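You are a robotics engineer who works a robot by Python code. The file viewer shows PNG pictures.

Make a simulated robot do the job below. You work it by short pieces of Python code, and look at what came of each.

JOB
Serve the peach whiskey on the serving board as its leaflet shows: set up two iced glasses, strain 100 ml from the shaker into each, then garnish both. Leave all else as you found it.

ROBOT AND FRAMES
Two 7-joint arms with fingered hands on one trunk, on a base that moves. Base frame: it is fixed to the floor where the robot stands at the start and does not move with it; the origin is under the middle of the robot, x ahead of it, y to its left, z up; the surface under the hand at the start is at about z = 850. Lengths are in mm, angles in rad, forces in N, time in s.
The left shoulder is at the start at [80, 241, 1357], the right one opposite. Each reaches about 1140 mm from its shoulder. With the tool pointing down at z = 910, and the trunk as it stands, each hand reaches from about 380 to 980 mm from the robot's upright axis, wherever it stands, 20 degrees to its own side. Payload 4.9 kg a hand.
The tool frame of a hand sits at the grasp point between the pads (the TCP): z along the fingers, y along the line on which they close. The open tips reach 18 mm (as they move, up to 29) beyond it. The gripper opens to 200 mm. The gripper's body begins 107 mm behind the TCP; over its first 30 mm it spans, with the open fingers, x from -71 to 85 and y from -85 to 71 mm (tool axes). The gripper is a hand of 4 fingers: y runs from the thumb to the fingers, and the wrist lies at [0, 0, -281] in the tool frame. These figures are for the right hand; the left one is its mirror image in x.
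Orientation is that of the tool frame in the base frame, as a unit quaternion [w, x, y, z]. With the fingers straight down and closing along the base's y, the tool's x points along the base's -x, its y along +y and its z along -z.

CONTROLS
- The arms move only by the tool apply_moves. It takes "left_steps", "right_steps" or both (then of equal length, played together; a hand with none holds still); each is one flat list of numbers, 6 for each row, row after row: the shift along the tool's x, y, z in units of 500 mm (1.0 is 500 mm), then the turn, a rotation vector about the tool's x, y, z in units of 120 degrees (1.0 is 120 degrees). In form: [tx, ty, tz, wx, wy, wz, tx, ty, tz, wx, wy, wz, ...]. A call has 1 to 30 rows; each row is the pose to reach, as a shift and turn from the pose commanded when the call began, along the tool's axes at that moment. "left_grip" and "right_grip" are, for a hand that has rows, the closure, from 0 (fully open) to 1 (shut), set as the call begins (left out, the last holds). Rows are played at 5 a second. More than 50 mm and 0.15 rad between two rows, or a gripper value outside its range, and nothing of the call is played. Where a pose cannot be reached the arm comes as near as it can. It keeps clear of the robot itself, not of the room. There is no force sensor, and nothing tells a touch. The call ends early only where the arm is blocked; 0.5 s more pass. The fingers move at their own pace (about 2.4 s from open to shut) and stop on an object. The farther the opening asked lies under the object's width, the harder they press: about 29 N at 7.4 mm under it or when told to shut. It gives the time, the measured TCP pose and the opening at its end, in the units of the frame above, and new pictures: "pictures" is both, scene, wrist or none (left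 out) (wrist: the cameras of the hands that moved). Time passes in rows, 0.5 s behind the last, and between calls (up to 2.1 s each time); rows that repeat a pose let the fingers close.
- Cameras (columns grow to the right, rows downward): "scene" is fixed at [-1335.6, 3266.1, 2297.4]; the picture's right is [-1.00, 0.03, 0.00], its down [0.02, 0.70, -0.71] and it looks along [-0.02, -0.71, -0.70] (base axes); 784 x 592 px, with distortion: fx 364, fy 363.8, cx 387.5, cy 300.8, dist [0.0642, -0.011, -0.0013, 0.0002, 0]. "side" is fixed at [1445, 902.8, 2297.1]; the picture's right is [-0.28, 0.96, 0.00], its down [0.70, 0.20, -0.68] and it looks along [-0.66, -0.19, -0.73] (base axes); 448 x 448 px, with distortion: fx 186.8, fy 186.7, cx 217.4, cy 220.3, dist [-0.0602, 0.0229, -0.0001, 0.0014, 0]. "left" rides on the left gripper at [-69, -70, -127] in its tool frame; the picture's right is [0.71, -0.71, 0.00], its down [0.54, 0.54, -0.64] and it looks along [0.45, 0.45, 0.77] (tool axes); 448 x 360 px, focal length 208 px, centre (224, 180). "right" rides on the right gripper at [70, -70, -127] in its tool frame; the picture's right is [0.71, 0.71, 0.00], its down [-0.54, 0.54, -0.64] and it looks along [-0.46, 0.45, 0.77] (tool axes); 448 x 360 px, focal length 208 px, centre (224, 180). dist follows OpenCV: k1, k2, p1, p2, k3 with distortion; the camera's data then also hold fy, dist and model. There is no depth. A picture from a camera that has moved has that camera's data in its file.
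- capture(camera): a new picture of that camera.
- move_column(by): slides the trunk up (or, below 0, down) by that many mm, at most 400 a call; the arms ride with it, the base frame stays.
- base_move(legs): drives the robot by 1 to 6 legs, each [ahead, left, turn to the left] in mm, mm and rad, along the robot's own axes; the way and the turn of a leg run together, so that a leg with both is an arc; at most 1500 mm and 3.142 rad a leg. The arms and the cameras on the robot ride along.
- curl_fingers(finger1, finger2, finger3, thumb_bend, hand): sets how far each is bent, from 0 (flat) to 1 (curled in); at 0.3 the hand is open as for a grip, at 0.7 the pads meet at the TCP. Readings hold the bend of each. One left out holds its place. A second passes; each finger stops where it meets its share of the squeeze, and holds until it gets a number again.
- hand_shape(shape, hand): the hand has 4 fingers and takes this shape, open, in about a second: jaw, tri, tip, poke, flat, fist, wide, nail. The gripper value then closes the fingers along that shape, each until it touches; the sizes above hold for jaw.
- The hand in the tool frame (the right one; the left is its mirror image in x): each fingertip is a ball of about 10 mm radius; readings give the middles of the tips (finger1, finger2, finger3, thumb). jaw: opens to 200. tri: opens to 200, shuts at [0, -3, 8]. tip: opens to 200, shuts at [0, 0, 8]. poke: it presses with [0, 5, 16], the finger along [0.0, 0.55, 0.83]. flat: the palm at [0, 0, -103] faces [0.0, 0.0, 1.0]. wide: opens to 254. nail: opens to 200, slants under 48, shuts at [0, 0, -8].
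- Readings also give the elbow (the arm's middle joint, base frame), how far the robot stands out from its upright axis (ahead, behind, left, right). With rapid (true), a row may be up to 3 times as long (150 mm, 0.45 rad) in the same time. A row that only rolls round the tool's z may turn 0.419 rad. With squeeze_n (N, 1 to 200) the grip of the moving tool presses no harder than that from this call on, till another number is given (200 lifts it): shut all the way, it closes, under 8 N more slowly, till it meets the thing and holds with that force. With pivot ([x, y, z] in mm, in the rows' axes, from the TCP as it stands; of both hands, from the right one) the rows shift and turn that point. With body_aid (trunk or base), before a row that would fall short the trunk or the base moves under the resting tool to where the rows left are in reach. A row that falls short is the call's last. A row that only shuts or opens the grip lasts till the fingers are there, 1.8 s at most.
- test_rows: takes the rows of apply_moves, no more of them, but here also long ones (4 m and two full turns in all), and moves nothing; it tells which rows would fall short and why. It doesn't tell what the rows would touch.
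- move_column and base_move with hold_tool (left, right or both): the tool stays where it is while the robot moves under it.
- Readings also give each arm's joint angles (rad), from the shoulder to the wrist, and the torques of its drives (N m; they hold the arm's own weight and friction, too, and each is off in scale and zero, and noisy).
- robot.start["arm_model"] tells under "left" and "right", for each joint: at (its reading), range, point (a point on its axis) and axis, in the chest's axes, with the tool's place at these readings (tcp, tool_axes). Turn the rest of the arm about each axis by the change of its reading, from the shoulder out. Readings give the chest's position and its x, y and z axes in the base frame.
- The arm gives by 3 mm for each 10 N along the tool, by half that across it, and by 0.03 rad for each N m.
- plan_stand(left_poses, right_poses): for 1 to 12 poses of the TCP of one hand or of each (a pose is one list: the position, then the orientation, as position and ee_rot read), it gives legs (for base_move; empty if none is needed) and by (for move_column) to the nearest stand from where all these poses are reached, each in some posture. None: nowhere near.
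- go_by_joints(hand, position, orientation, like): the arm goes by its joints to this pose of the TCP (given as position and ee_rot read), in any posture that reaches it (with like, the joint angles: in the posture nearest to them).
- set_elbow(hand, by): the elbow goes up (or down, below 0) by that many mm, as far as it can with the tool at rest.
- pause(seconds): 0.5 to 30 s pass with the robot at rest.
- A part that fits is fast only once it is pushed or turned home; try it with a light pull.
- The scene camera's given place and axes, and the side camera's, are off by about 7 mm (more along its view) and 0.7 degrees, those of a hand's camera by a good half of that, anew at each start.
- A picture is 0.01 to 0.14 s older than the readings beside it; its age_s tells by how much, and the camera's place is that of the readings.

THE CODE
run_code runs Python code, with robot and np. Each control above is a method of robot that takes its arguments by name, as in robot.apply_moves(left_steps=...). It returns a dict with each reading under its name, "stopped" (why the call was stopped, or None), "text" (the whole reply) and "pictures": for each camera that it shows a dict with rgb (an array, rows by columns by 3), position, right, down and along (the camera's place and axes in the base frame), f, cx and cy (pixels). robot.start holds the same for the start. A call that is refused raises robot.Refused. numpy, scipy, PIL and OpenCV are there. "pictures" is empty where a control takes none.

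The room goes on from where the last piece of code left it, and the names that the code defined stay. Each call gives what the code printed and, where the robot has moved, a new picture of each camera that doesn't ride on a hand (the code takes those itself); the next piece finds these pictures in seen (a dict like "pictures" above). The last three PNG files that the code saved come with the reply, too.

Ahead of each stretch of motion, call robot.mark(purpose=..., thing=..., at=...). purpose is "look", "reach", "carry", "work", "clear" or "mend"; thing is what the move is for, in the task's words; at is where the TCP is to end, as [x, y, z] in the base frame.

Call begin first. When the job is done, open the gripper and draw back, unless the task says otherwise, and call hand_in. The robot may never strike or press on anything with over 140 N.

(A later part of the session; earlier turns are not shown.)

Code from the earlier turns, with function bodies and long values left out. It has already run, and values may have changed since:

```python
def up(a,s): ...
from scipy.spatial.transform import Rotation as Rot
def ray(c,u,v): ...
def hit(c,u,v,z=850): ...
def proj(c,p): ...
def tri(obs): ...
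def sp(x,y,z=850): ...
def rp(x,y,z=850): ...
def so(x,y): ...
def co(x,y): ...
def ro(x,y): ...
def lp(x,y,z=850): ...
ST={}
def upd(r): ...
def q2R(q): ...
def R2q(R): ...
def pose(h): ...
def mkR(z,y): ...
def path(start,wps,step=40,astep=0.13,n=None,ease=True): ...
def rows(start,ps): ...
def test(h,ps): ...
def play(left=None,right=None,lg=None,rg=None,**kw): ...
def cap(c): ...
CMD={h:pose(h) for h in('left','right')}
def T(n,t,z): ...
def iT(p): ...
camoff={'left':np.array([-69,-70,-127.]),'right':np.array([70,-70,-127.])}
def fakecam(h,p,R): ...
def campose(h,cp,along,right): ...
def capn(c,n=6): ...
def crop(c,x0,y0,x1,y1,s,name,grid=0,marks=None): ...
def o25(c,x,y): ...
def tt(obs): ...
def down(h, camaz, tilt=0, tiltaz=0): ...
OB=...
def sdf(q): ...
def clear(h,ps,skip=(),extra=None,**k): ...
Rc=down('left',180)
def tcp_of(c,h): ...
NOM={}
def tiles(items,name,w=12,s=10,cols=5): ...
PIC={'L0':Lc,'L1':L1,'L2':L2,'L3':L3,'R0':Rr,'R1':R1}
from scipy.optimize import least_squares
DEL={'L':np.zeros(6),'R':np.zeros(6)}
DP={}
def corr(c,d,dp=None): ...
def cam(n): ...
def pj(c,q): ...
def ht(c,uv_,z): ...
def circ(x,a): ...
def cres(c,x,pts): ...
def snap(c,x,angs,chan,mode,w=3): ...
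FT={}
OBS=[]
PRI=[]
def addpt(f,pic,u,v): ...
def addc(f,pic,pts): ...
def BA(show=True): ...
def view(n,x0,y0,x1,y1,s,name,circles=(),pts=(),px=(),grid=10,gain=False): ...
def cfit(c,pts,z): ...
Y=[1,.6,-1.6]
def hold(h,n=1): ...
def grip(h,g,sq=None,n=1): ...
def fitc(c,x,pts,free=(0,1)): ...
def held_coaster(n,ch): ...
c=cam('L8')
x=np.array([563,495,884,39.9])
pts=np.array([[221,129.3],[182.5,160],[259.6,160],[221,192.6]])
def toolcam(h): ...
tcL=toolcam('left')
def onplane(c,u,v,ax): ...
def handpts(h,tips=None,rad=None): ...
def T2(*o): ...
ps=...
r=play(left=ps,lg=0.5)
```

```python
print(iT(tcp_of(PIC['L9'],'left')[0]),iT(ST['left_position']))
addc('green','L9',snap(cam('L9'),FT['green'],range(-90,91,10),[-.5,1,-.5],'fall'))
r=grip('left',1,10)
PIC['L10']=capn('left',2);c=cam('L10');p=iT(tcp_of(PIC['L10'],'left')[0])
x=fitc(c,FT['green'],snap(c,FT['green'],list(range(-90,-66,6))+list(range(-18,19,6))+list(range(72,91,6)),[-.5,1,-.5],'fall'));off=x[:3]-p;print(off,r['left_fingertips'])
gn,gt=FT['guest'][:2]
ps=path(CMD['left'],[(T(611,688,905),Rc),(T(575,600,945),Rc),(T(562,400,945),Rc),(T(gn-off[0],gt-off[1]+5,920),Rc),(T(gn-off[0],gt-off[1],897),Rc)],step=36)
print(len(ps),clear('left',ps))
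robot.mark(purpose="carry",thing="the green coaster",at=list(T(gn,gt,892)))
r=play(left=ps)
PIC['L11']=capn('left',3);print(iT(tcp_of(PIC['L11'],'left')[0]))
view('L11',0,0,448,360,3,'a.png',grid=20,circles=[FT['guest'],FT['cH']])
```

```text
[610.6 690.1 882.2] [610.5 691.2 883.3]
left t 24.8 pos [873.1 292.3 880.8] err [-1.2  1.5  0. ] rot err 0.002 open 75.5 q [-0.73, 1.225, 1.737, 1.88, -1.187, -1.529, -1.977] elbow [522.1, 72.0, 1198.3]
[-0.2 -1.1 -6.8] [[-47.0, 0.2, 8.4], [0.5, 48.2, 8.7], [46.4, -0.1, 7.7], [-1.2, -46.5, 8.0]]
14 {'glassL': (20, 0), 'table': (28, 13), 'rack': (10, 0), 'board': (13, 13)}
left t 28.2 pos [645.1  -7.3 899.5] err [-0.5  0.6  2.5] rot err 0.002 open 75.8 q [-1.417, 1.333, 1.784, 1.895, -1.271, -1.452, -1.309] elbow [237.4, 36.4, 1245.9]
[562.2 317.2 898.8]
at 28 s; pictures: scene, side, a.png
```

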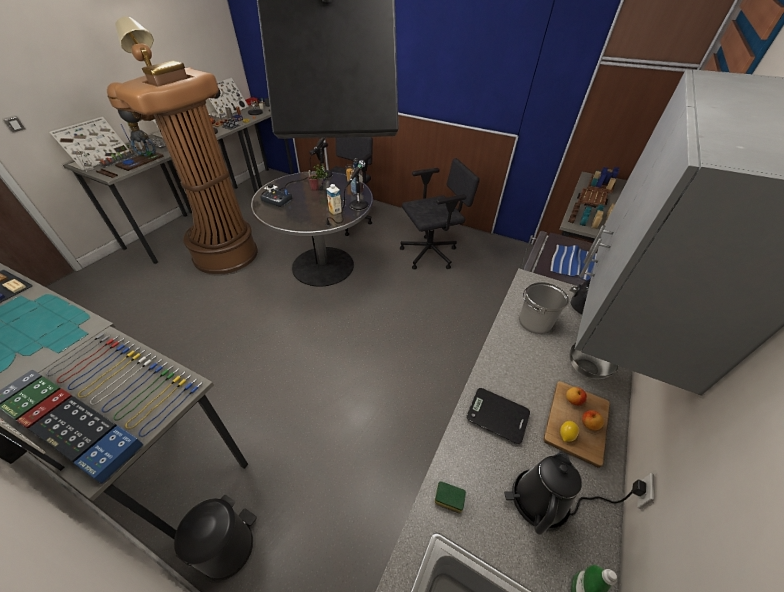

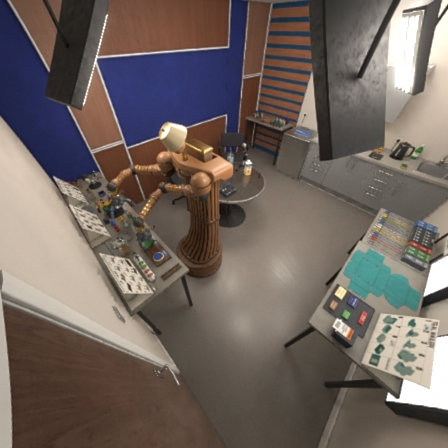

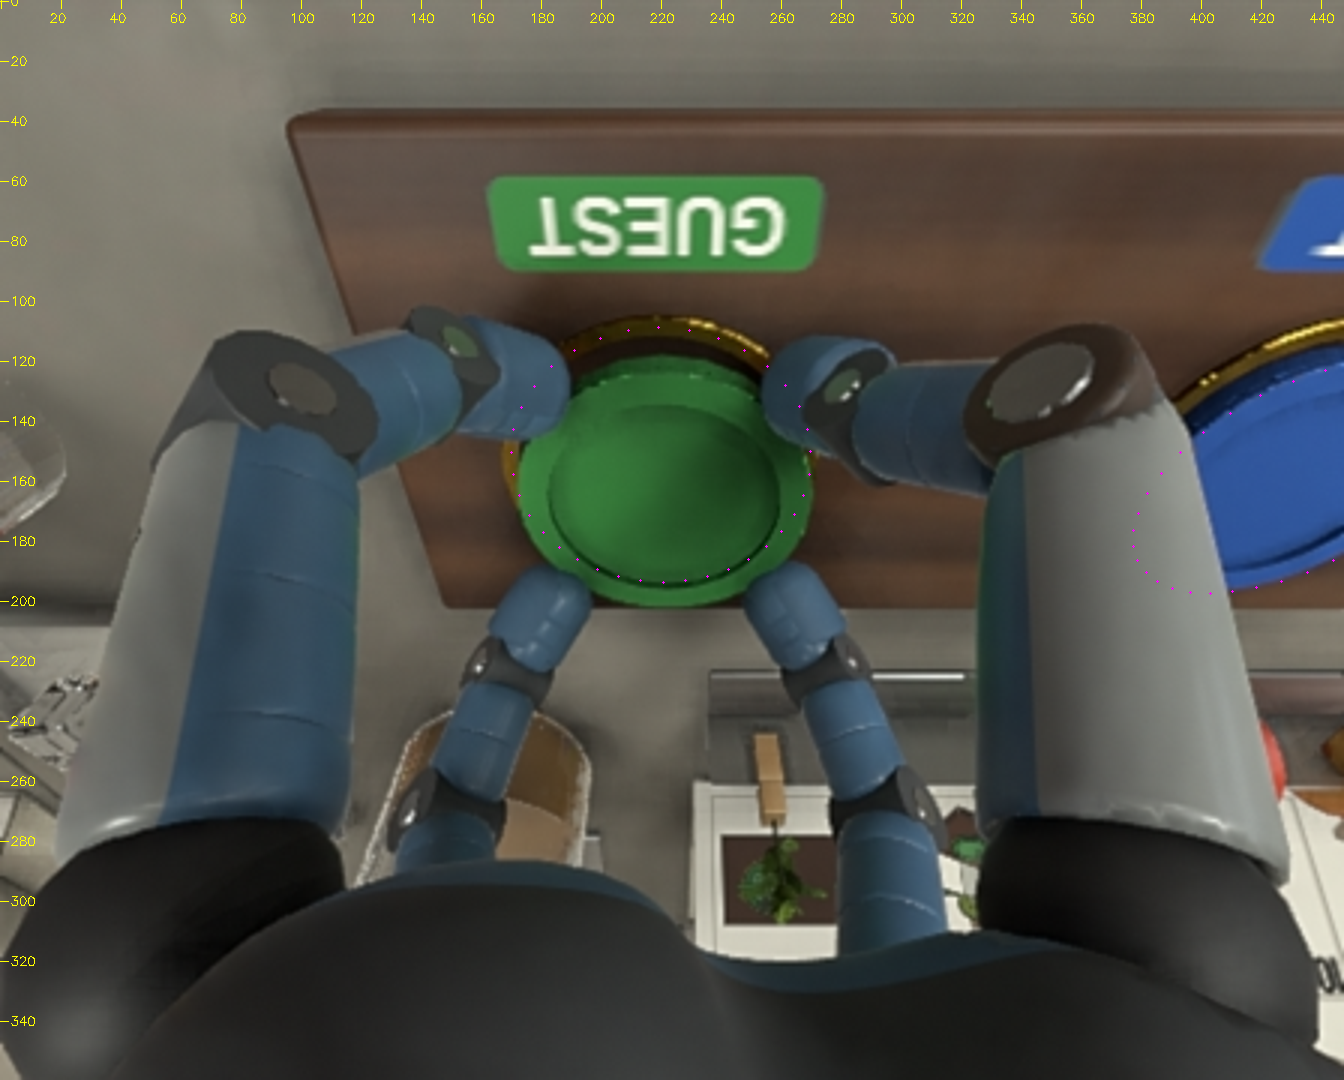

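```python
p,R=CMD['left'];p=p+T(.5,-1,-6.5)
r=play(left=path(CMD['left'],[(p,R)],n=2))
robot.mark(purpose="clear",thing="the green coaster",at=list(T(gn,gt,930)))
r=grip('left',0.46)
PIC['L12']=capn('left',3);print(iT(tcp_of(PIC['L12'],'left')[0]))
c=cam('L12');x=np.array([gn,gt,882,39.9])
pts=snap(c,x,range(-100,101,8),[-.5,1,-.5],'fall',5);FT['cG']=fitc(c,x,pts,(0,1,2));print('coaster',FT['cG'])
view('L12',140,80,310,220,6,'a.png',circles=[FT['guest'],FT['cG']])
view('L12',220,215,350,330,9,'b.png',gain=True)
```

```text
left t 29.0 pos [645.6  -7.2 891.2] err [0.  1.8 0.7] rot err 0.002 open 75.9 q [-1.415, 1.332, 1.798, 1.887, -1.265, -1.435, -1.307] elbow [235.1, 37.2, 1241.1]
left t 30.3 pos [645.4  -7.1 891.2] err [-0.2  1.9  0.7] rot err 0.002 open 107.2 q [-1.415, 1.332, 1.798, 1.887, -1.265, -1.436, -1.307] elbow [235.1, 37.2, 1241.1]
[561.7 314.4 892.3]
coaster [562.2 313.1 880.9  39.9]
at 30 s; pictures: scene, side, a.png, b.png
```

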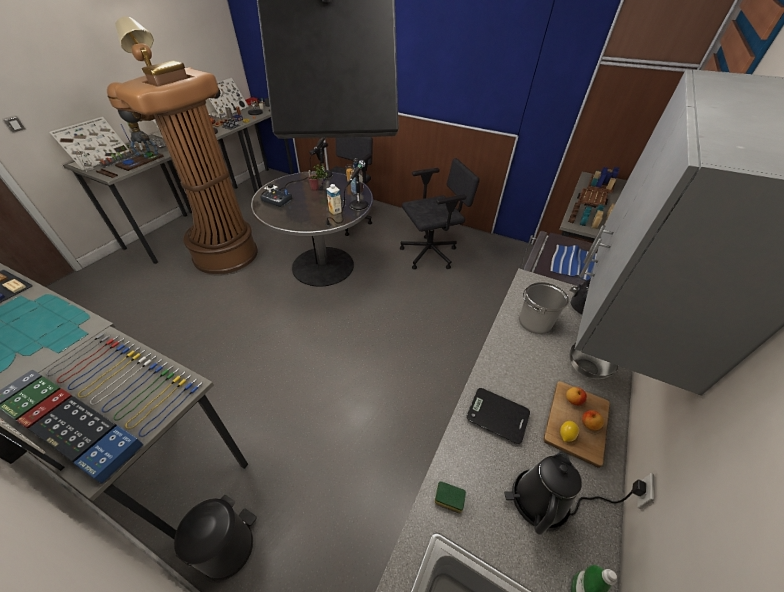

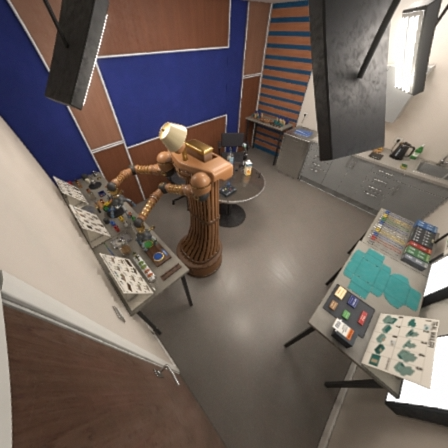

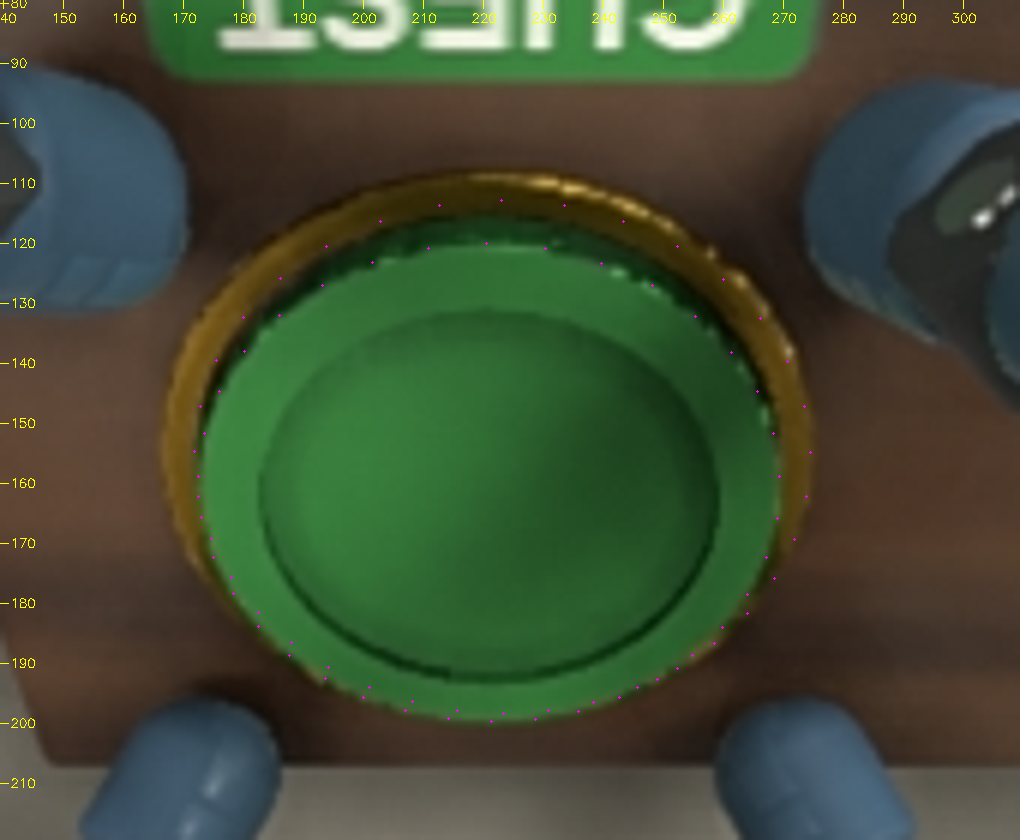

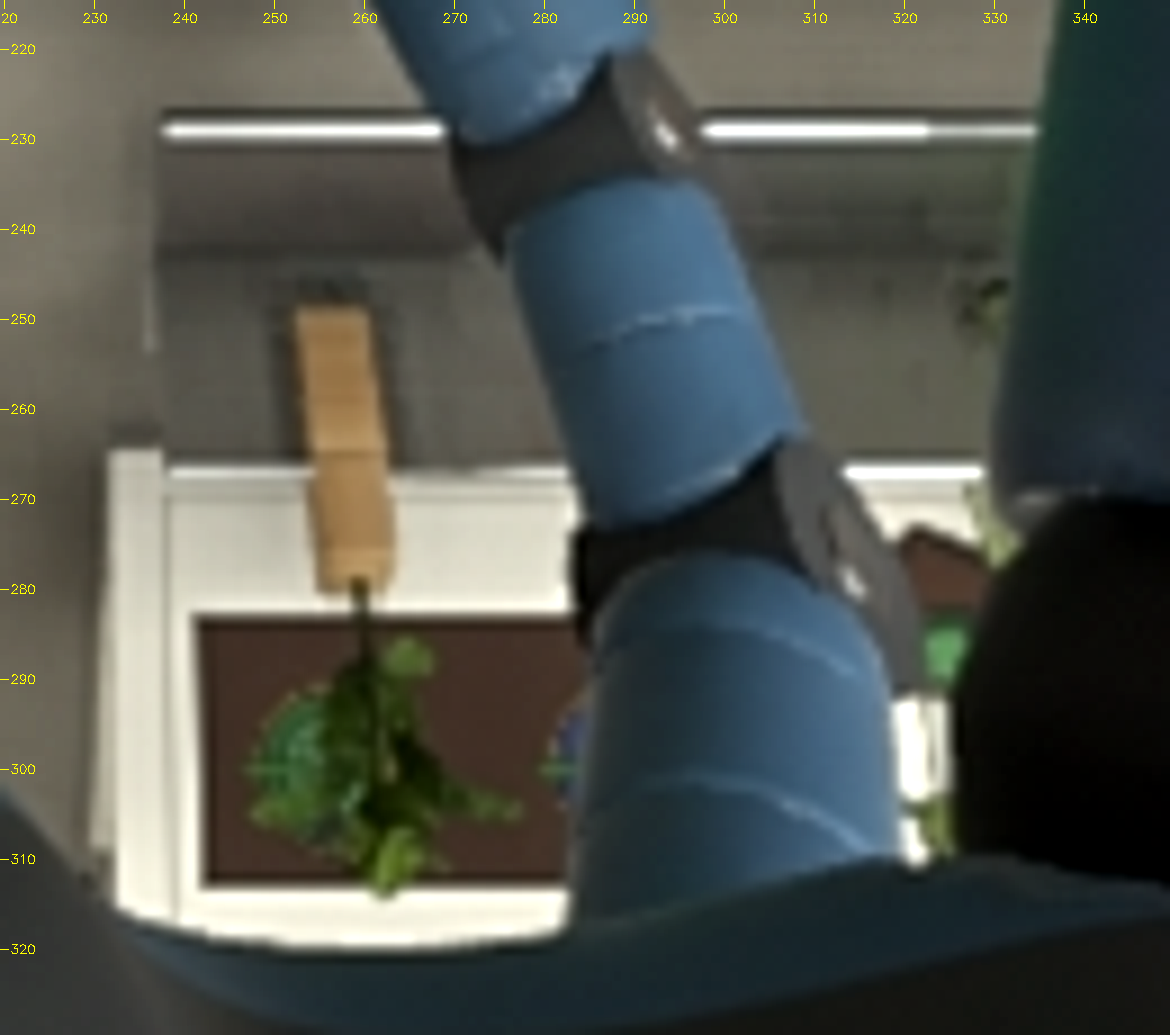

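```python
OB['mint']=(709,380,50,975)
def sdf(q):
    D={}
    for k,(n,t,r,zt) in OB.items():
        a=np.hypot(q[:,0]-n,q[:,1]-t)-r;b=q[:,2]-zt
        D[k]=np.where((a>0)&(b>0),np.hypot(a,b),np.maximum(a,b))
    def box(lo,hi,q=q):
        d=np.maximum(np.array(lo)-q,q-np.array(hi));return np.linalg.norm(np.maximum(d,0),axis=1)+np.minimum(d.max(1),0)
    D['table']=box([436,-1000,800],[980,775,850])
    D['board']=box([474,235,850],[626,576,873])
    D['rack']=box([682,330,850],[738,635,918])
    a=np.radians(29.8);w=q-[754,0,850];ql=np.stack([w[:,0]*np.sin(a)+w[:,2]*np.cos(a),w[:,1],w[:,0]*np.cos(a)-w[:,2]*np.sin(a)],1)
    D['leaflet']=box([0,322,0],[315,744,20],ql)
    D['leaflet2']=box([0,-430,0],[315,-5,20],ql)
    return D
Rr0=down('right',-135)
pl=path(CMD['left'],[(T(562,318,930),Rc),(T(590,450,1020),Rc),(T(680,650,1055),Rc),(T(724,719,1050),Rc)],step=42)
pr=path(CMD['right'],[(T(560,93,1050),Rr0)],n=len(pl))
print(len(pl),clear('left',pl,rad=65),clear('right',pr,rad=110),test('left',pl),test('right',pr))
robot.mark(purpose="reach",thing="the two glasses",at=list(T(724,719,955)))
r=play(left=pl,right=pr,lg=0.42,rg=0.42)
PIC['L13']=capn('left',3);PIC['R2']=capn('right',3)
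FT['gL']=np.array([724,719,991.5,28.3])
view('L13',0,0,448,360,3,'a.png',grid=20,circles=[FT['gL']])
view('R2',0,0,448,360,3,'b.png',grid=20,circles=[FT['gR']])
```

```text
14 {'mint': (24, 0), 'table': (47, 0), 'board': (24, 0), 'rack': (51, 0), 'glassL': (44, 11)} {'glassR': (54, 6)} every row is in reach
left fingertips at the last pose, as now bent (base frame): [[925.0, 246.0, 1043.0], [1003.0, 202.0, 1043.0], [1047.0, 279.0, 1043.0], [970.0, 324.0, 1043.0]] every row is in reach
right fingertips at the last pose, as now bent (base frame): [[437.0, -144.0, 1042.0], [586.0, -104.0, 1043.0], [626.0, -253.0, 1043.0], [476.0, -293.0, 1043.0]]
left t 34.1 pos [ 985.7  262.6 1051.7] err [-0.8  1.9  1.7] rot err 0.002 open 115.7 q [-0.539, 1.489, 1.531, 1.613, -1.485, -1.614, -1.857] elbow [607.6, 87.8, 1319.9]
right t 34.1 pos [ 533.1 -198.  1048.9] err [ 1.6  1.5 -1.1] rot err 0.005 open 115.2 q [1.012, 1.386, -1.513, 2.175, 1.447, -1.721, -0.424] elbow [173.7, -397.6, 1277.4]
at 34 s; pictures: scene, side, a.png, b.png
```

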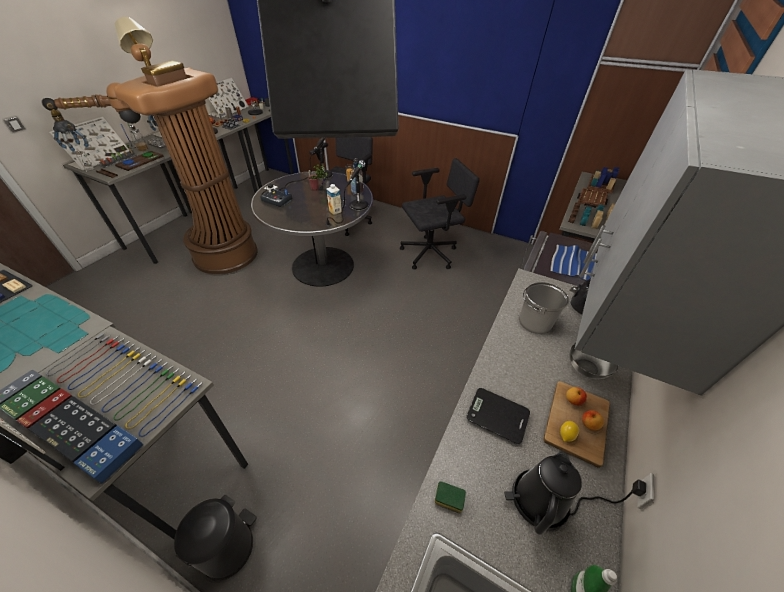

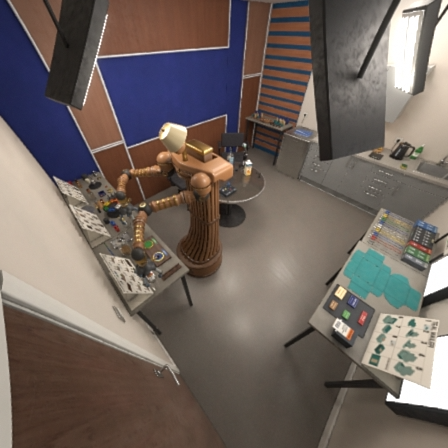

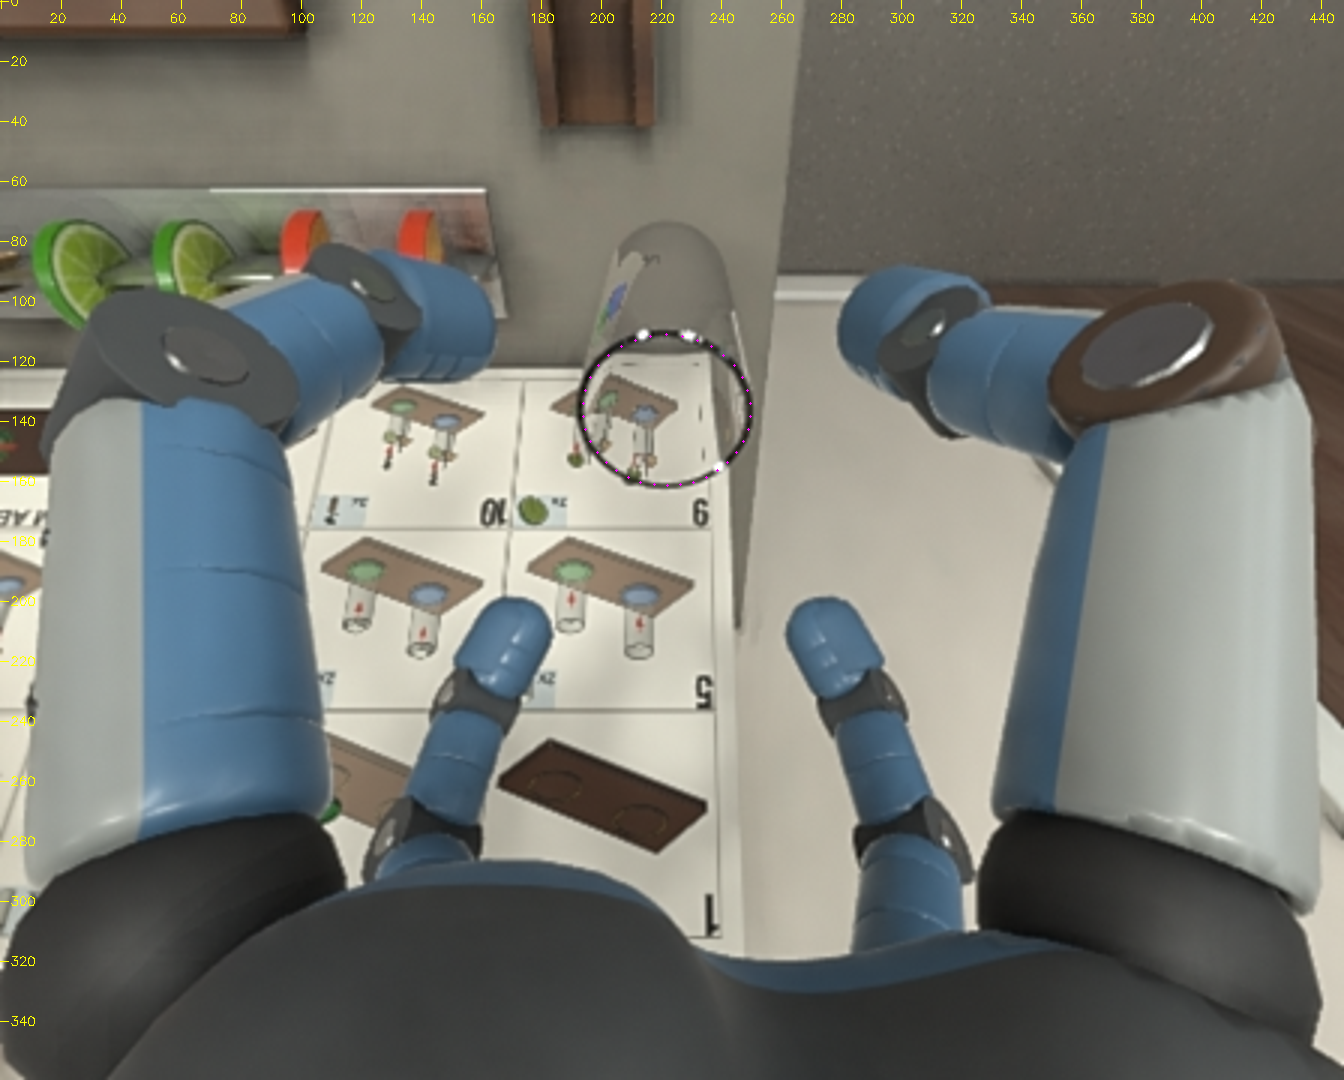

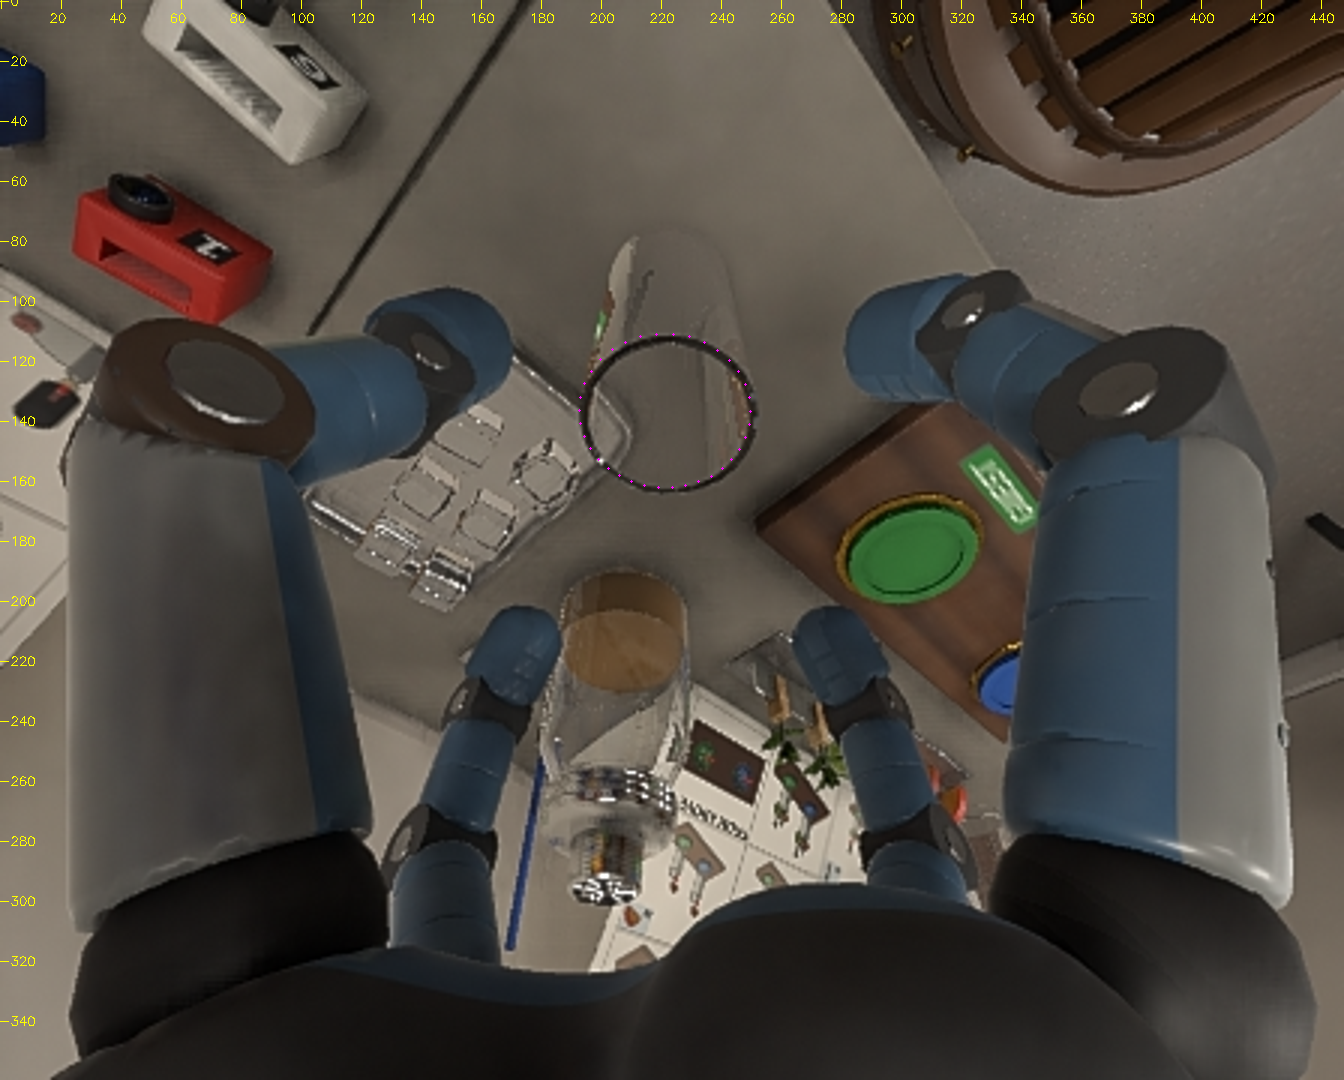

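```python
def rim(p,x,w=3,angs=range(0,360,8)):
    c=cam(p) if isinstance(p,str) else p
    pts=snap(c,x,angs,[-1,-1,-1],'ridge',w);y=fitc(c,x,pts,(0,1,3));return pts[np.abs(cres(c,y,pts))<.5]
addc('gL','L13',rim('L13',FT['gL']));addc('gL','L3',rim('L3',FT['gL'],3));addc('gR','R2',rim('R2',FT['gR']))
PRI.append(lambda F:(F['gL'][2:]-F['gR'][2:])/.2)
for p in('L8','L11'): addc('cH',p,snap(cam(p),FT['cH'],range(-100,101,8) if p=='L8' else range(-40,10,8),[-1,0,1],'fall',3))
addc('cG','L12',snap(cam('L12'),FT['cG'],range(-100,101,8),[-.5,1,-.5],'fall',3));addc('cG','R2',snap(cam('R2'),FT['cG'],range(-40,131,8),[-.5,1,-.5],'fall',3))
for p,f in(('L8','host'),('L12','guest')): addc(f,p,snap(cam(p),FT[f],list(range(90,140,8))+list(range(220,271,8)),Y,'ridge',3))
addc('guest','R2',snap(cam('R2'),FT['guest'],range(140,300,8),Y,'ridge',3))
PRI.append(lambda F:[(F['cG'][3]-F['blue'][3])/.1,(F['cH'][3]-F['blue'][3])/.1,(F['cH'][2]-F['cG'][2])/.5])
addpt('g1','L13',169.5,176);addpt('g2','L13',173.6,126.3)
import inspect
_src=None
def BA(show=True):
    ob=[o for o in OBS if o[1] in FT and len(o[3])];fs=sorted({o[1] for o in ob});ps=sorted({o[2] for o in ob})
    x0=np.concatenate([DEL['L'],DEL['R']]+[DP.get(p,np.zeros(6)) for p in ps]+[FT[f] for f in fs])
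    def un(x):
        D={'L':x[:6],'R':x[6:12]};Q={p:x[12+6*i:18+6*i] for i,p in enumerate(ps)};k=12+6*len(ps);F={}
        for f in fs:F[f]=x[k:k+len(FT[f])];k+=len(FT[f])
        return D,Q,F
    cc={};rc={}
    def res(x,det=False):
        D,Q,F=un(x);r=[]
        for i,(k,f,p,d) in enumerate(ob):
            ck=(p,D[p[0]].tobytes(),Q[p].tobytes())
            if ck not in cc:cc[ck]=corr(PIC[p],D[p[0]],Q[p])
            key=(i,ck,F[f].tobytes())
            if key not in rc: rc[key]=(pj(cc[ck],F[f])[0]-d) if k=='pt' else cres(cc[ck],F[f],d)
            e=rc[key]
            if det and np.sqrt(np.mean(e**2))>.45: print(f,p,'%.2f'%np.sqrt(np.mean(e**2)),end='; ')
            r.append(e/.5 if k=='pt' else e/.4*min(1,np.sqrt(10/len(e))))
        for h in 'LR': r.append(D[h]/[2,2,3,5,5,5])
        for p in ps:r.append(Q[p]/[.6,.6,.6,1.5,1.5,1.5])
        for fn in PRI:r.append(np.atleast_1d(fn(F)))
        return np.concatenate(r)
    s=least_squares(res,x0,loss='soft_l1',f_scale=1.5,max_nfev=25)
    D,Q,F=un(s.x);DEL.update(D);DP.update(Q);FT.update(F)
    if show:
        res(s.x,True);print();print(DEL)
        for f in fs:print(f,FT[f],end='; ')
        print()
BA()
g=FT['gL']
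ps=path(CMD['left'],[(T(g[0]+1,g[1]-.7,962),Rc)],step=28);print(clear('left',ps,rad=60))
r=play(left=ps,lg=0.52)
r=grip('left',1,15);print(r['left_fingertips'])
PIC['L14']=capn('left',2)
view('L14',0,0,448,360,3,'a.png',grid=20,circles=[FT['gL']])
```

```text
blue L1 0.54; cH L11 1.59; guest L12 0.55; 
{'L': array([ 1.4, -0.3, -3.1,  6.2, -0.2,  1.9]), 'R': array([-0.2, -2.7, -7. ,  5.1, -0.4, -0.6])}
blue [511.9 689.8 873.2  39.9]; cG [563.1 314.5 879.6  39.9]; cH [564.9 495.  879.7  39.9]; g1 [812.9 641.4 938.5]; g2 [769.3 640.3 863.7]; gL [723.  718.9 991.2  28.3]; gR [559.3  91.9 991.2  28.3]; ga [506.6 351.3 872.2]; gb [486.8 351.6 869.7]; gc [487.9 276.8 871.9]; green [610.9 689.8 873.2  39.8]; guest [562.7 314.5 872.9  43.6]; host [563.1 494.8 872.9  43.7]; st [467.2 666.  861.9]; tc [437.6 774.3 849.5]; 
{'glassL': (18, 3), 'leaflet': (29, 4), 'rack': (44, 4)}
left t 35.7 pos [986.4 261.3 962.1] err [0.3 1.3 0.1] rot err 0.002 open 94.7 q [-0.538, 1.382, 1.613, 1.576, -1.377, -1.531, -1.834] elbow [601.8, 94.1, 1270.5]
left t 37.6 pos [986.6 261.3 962. ] err [0.5 1.3 0. ] rot err 0.002 open 53.5 q [-0.538, 1.382, 1.613, 1.576, -1.377, -1.532, -1.834] elbow [601.8, 94.1, 1270.5]
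[[-37.9, 0.4, 7.8], [-1.7, 36.7, 9.0], [35.7, 0.1, 8.2], [0.8, -36.6, 7.6]]
at 38 s; pictures: scene, side, a.png
```

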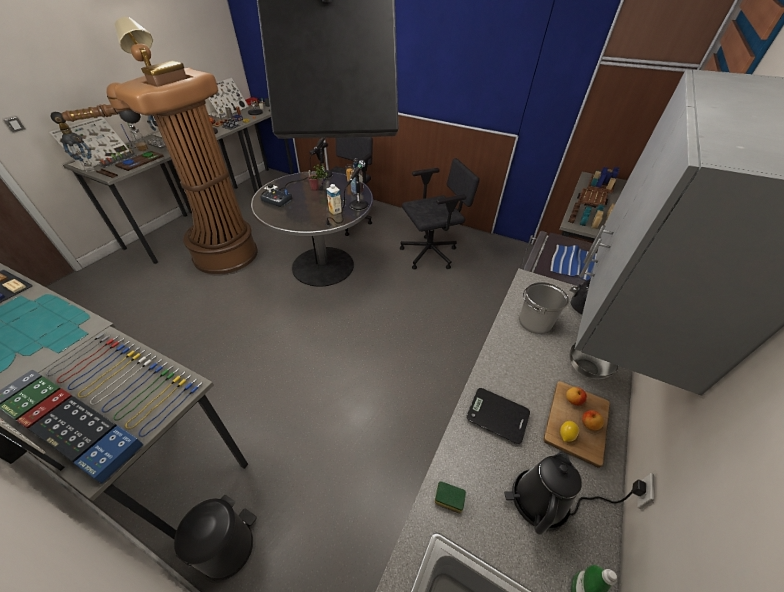

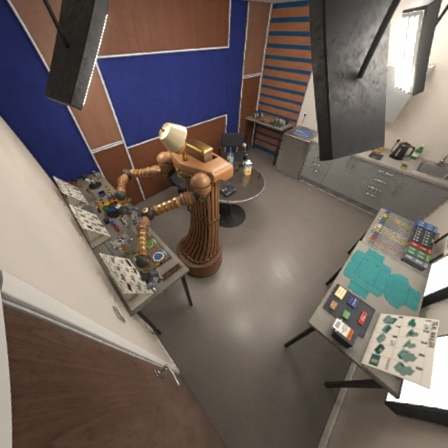

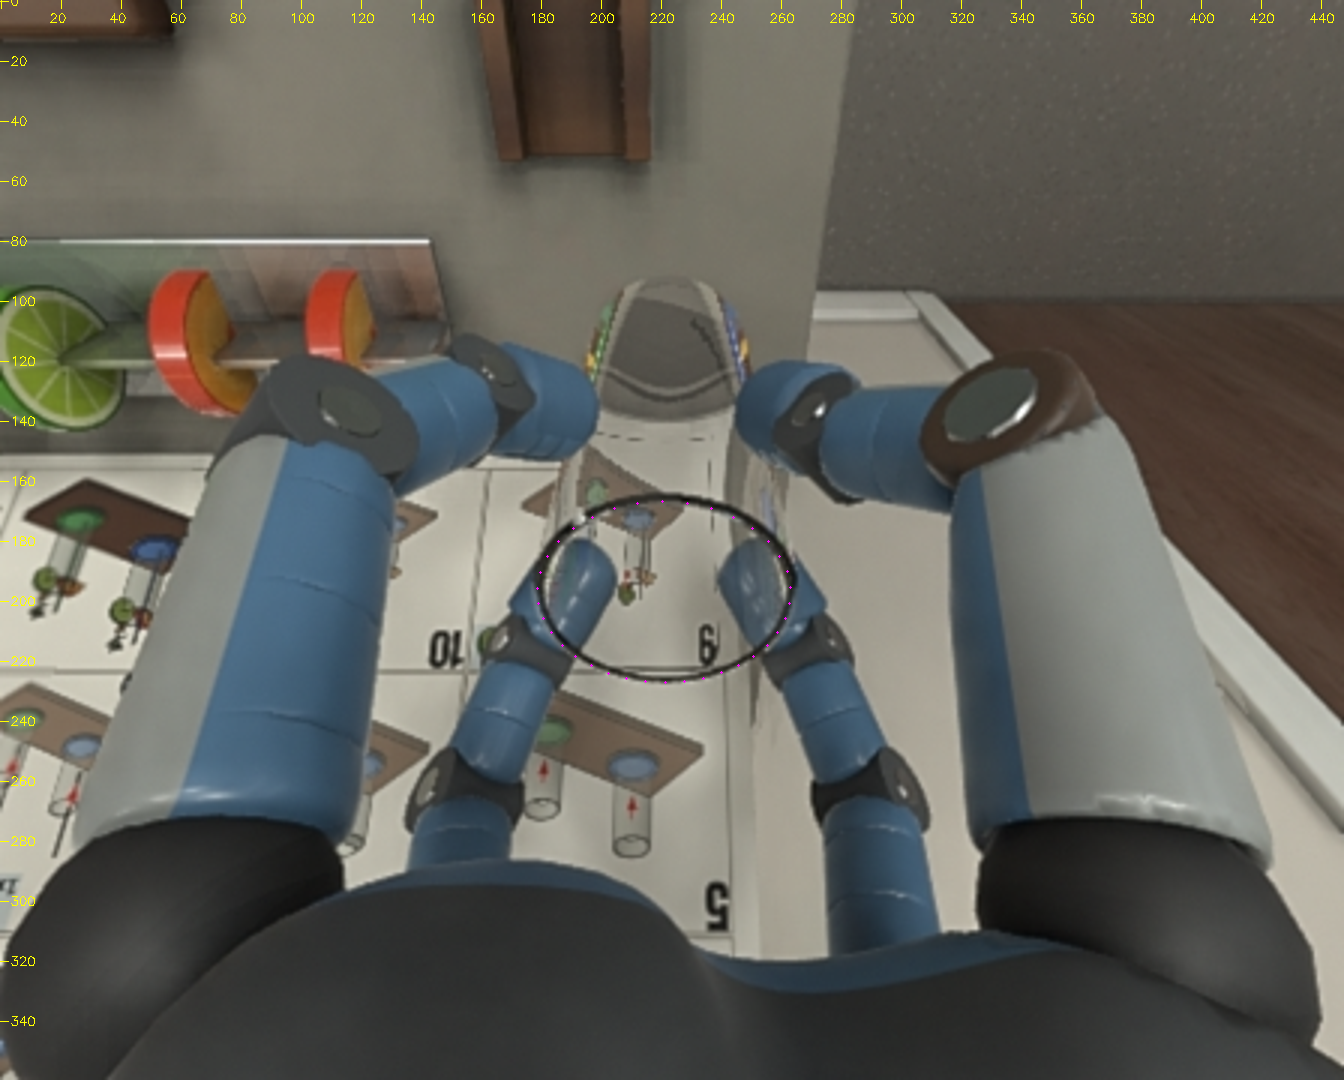

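```python
def held_rim(n,h,x0):
    c=cam(n);p=iT(tcp_of(PIC[n],h)[0]);x=fitc(c,x0,rim(c,x0,4),(0,1));x3=fitc(c,x,rim(c,x,3),(0,1,2));return x[:3]-p,x3[:3]-p
off,off3=held_rim('L14','left',FT['gL']);print(off,off3)
del OB['glassL']
GL=np.array([[0,0,z,29] for z in(20,50,83)])
cn,ct=FT['cH'][:2]
ps=path(CMD['left'],[(T(721,718,1000),Rc),(T(660,670,1055),Rc),(T(585,540,1050),Rc),(T(cn-off[0],ct-off[1]+2,1020),Rc),(T(cn-off[0],ct-off[1],1000),Rc)],step=32)
print(len(ps),clear('left',ps,extra=GL))
robot.mark(purpose="carry",thing="the first glass",at=list(T(cn,ct,990)))
r=play(left=ps)
PIC['L15']=capn('left',3);p=iT(tcp_of(PIC['L15'],'left')[0]);print(p,held_rim('L15','left',np.r_[p+off,28.3]))
view('L15',130,60,320,240,6,'a.png',circles=[FT['cH'],np.r_[FT['cH'][:3],31.7],np.r_[p+off,28.3],np.r_[p+off-[0,0,141.5],27]])
```

```text
[-1.6  0.2 28.7] [-1.   0.1 28.1]
13 {'table': (19, 0), 'rack': (39, 4), 'leaflet': (22, 0), 'board': (15, 12)}
left t 40.7 pos [737.1 146.  999.7] err [-1.   0.7 -0.3] rot err 0.002 open 54.1 q [-1.168, 1.415, 1.649, 2.124, -1.393, -1.587, -1.749] elbow [343.3, 14.0, 1285.8]
[565.2 496.3 999.8] (array([-1.2,  0.2, 28.7]), array([-0.5,  0.2, 27.9]))
at 41 s; pictures: scene, side, a.png
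```

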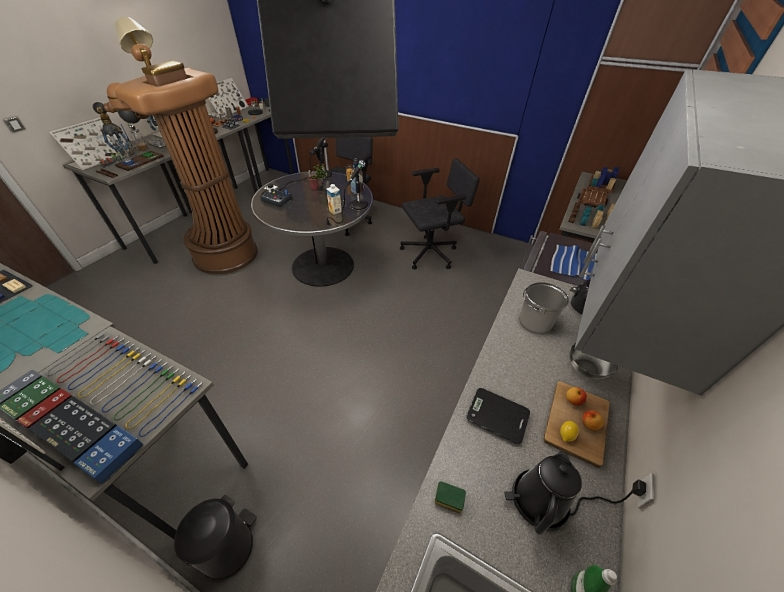

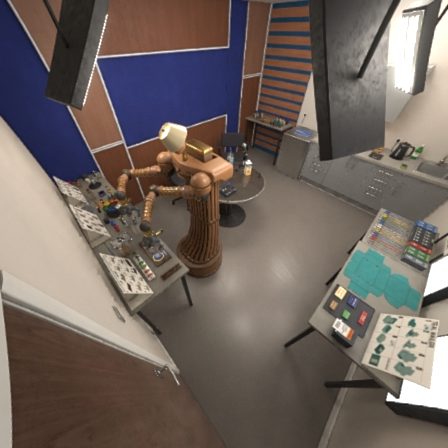

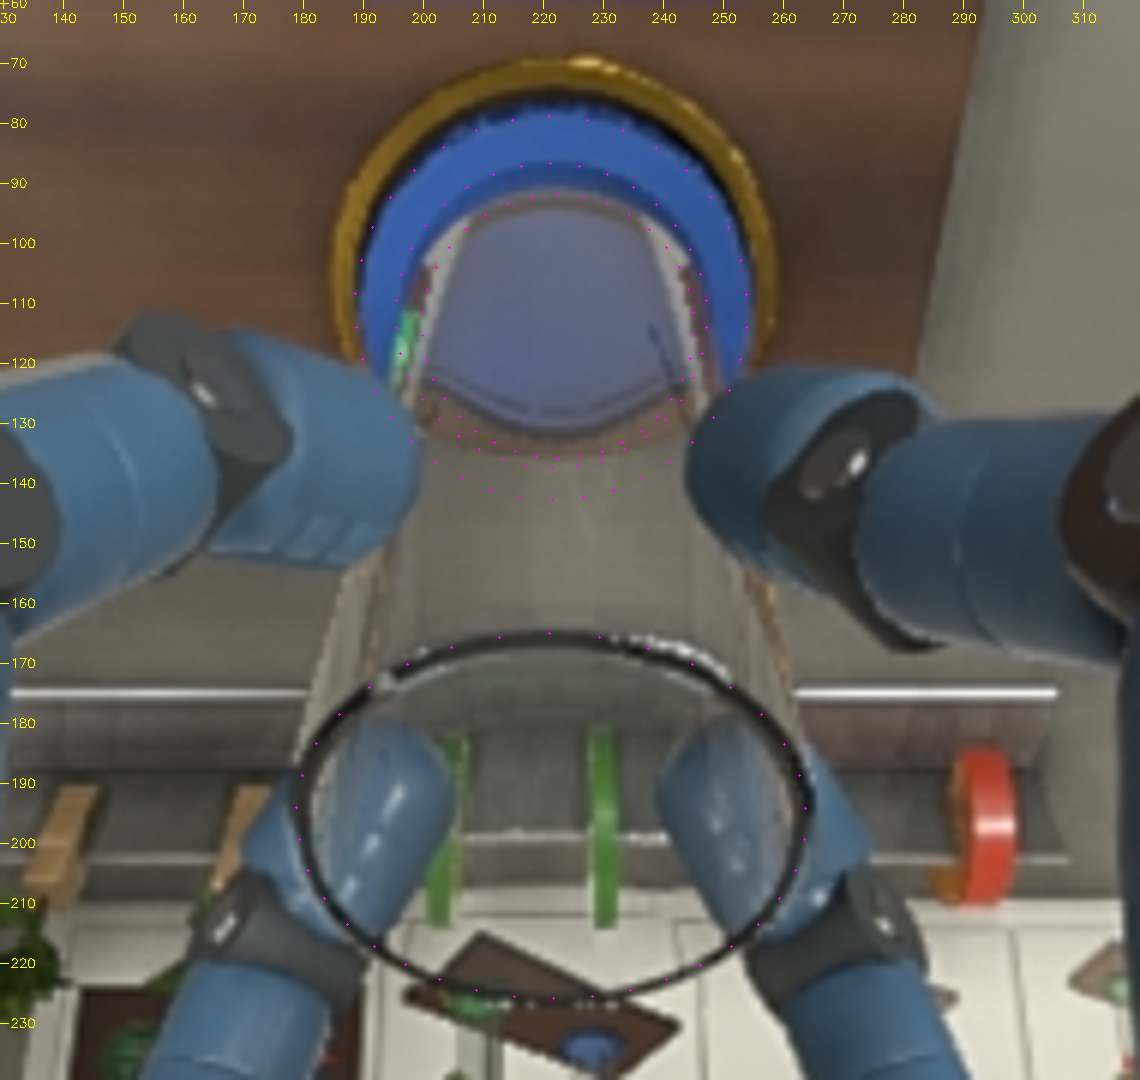

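```python
p,R=CMD['left']
r=play(left=path(CMD['left'],[(p+T(.8,-1,-11.5),R)],n=4))
robot.mark(purpose="clear",thing="the first glass",at=list(T(cn,ct,1070)))
r=grip('left',0.42)
PIC['L16']=capn('left',3);print(iT(tcp_of(PIC['L16'],'left')[0]))
x=np.array([cn,ct,1018,28.3]);c=cam('L16');FT['gH']=fitc(c,x,rim(c,x,4),(0,1,2));print(FT['gH'])
view('L16',130,60,320,240,6,'a.png',circles=[FT['cH'],FT['gH']])
```

```text
left t 41.9 pos [738.7 144.5 989.4] err [0.4 0.5 0.9] rot err 0.002 open 54.1 q [-1.166, 1.401, 1.665, 2.112, -1.374, -1.58, -1.74] elbow [342.4, 14.8, 1277.8]
left t 43.6 pos [738.2 145.  989.8] err [-0.1  1.   1.3] rot err 0.002 open 114.5 q [-1.166, 1.401, 1.665, 2.114, -1.374, -1.58, -1.742] elbow [342.2, 13.6, 1276.1]
[566.3 494.4 989.9]
[ 565.4  494.4 1016.6   28.3]
at 44 s; pictures: scene, side, a.png
```

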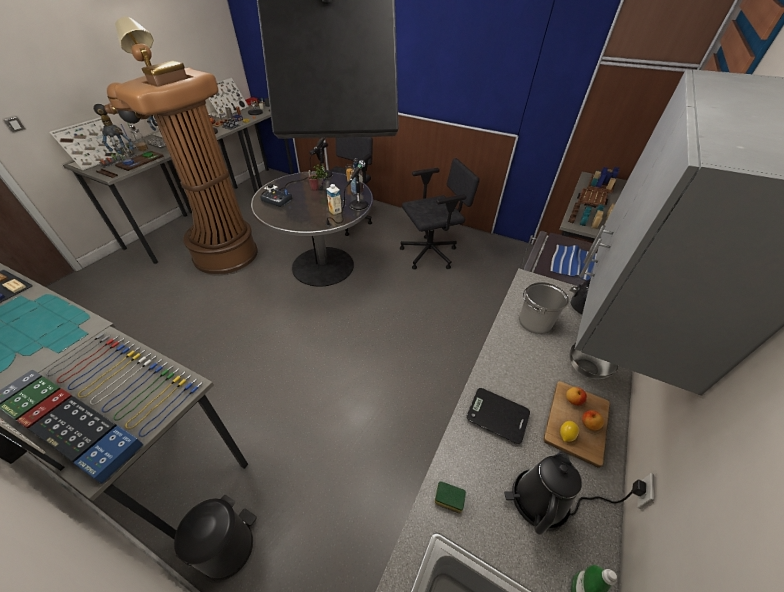

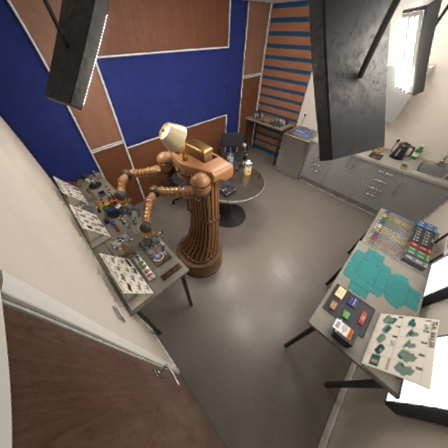

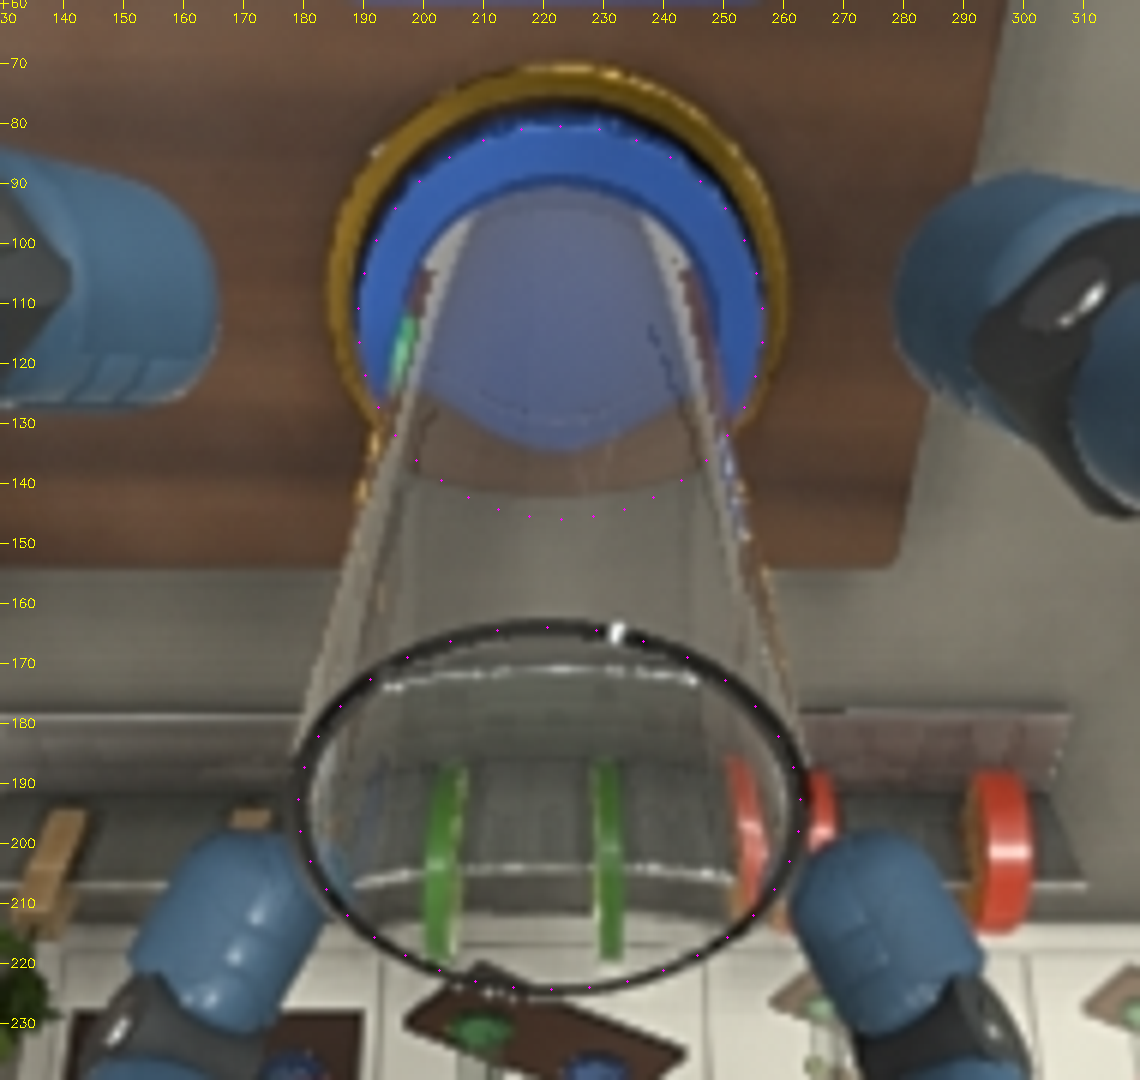

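```python
AM=robot.start['arm_model']
def chest():
    return np.array(ST['chest position']),np.array(ST['chest axes'])
def fk(h,q,full=False):
    m=AM[h];R=np.eye(3);t=np.zeros(3);J=[]
    for a,p,ax,qq in zip(m['at'],m['point'],m['axis'],q):
        J.append(R@p+t);Ri=Rot.from_rotvec(np.array(ax)/np.linalg.norm(ax)*(qq-a)).as_matrix();t=t+R@(np.array(p)-Ri@p);R=R@Ri
    cp=np.array(ST['chest position']);CR=Rot.from_rotvec([0,0,ST['robot x, y, heading'][2]]).as_matrix()@Rot.from_rotvec([0.0031,0.0033,0]).inv().as_matrix()
    CR=np.array(ST['chest axes'])
    P_=cp+CR@(R@m['tcp']+t);RR=Rot.from_matrix(CR@R@np.array(m['tool_axes']))
    return (P_,RR,np.array([cp+CR@j for j in J])) if full else (P_,RR)
for h in('left','right'):
    p,R,J=fk(h,ST[h+'_joint angles'],True);print(p-ST[h+'_position'],(R.inv()*pose(h)[1]).magnitude(),J[3]-ST[h+'_elbow'])
def ik(h,p,R,q0,w=.02):
    rg=np.array(AM[h]['range']);q0=np.clip(q0,rg[:,0]+.03,rg[:,1]-.03)
    def f(q):
        a,b=fk(h,q);return np.r_[(a-p)/100,(b.inv()*R).as_rotvec()*3,w*(q-q0)]
    s=least_squares(f,q0,bounds=(rg[:,0]+.02,rg[:,1]-.02));return s.x,np.linalg.norm(s.fun[:6])
view('R2',90,110,240,220,8,'a.png',gain=True)
view('R2',150,180,260,320,8,'b.png',gain=True)
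view('R0',190,190,260,305,9,'c.png',gain=True)
```

```text
[-167.1  560.4    3.7] 1.0422975817568159 [146.1 286.    3.4]
[230.6 551.8   8.5] 1.0401622976154445 [588.2 346.6   6.1]
at 44 s; pictures: a.png, b.png, c.png
```

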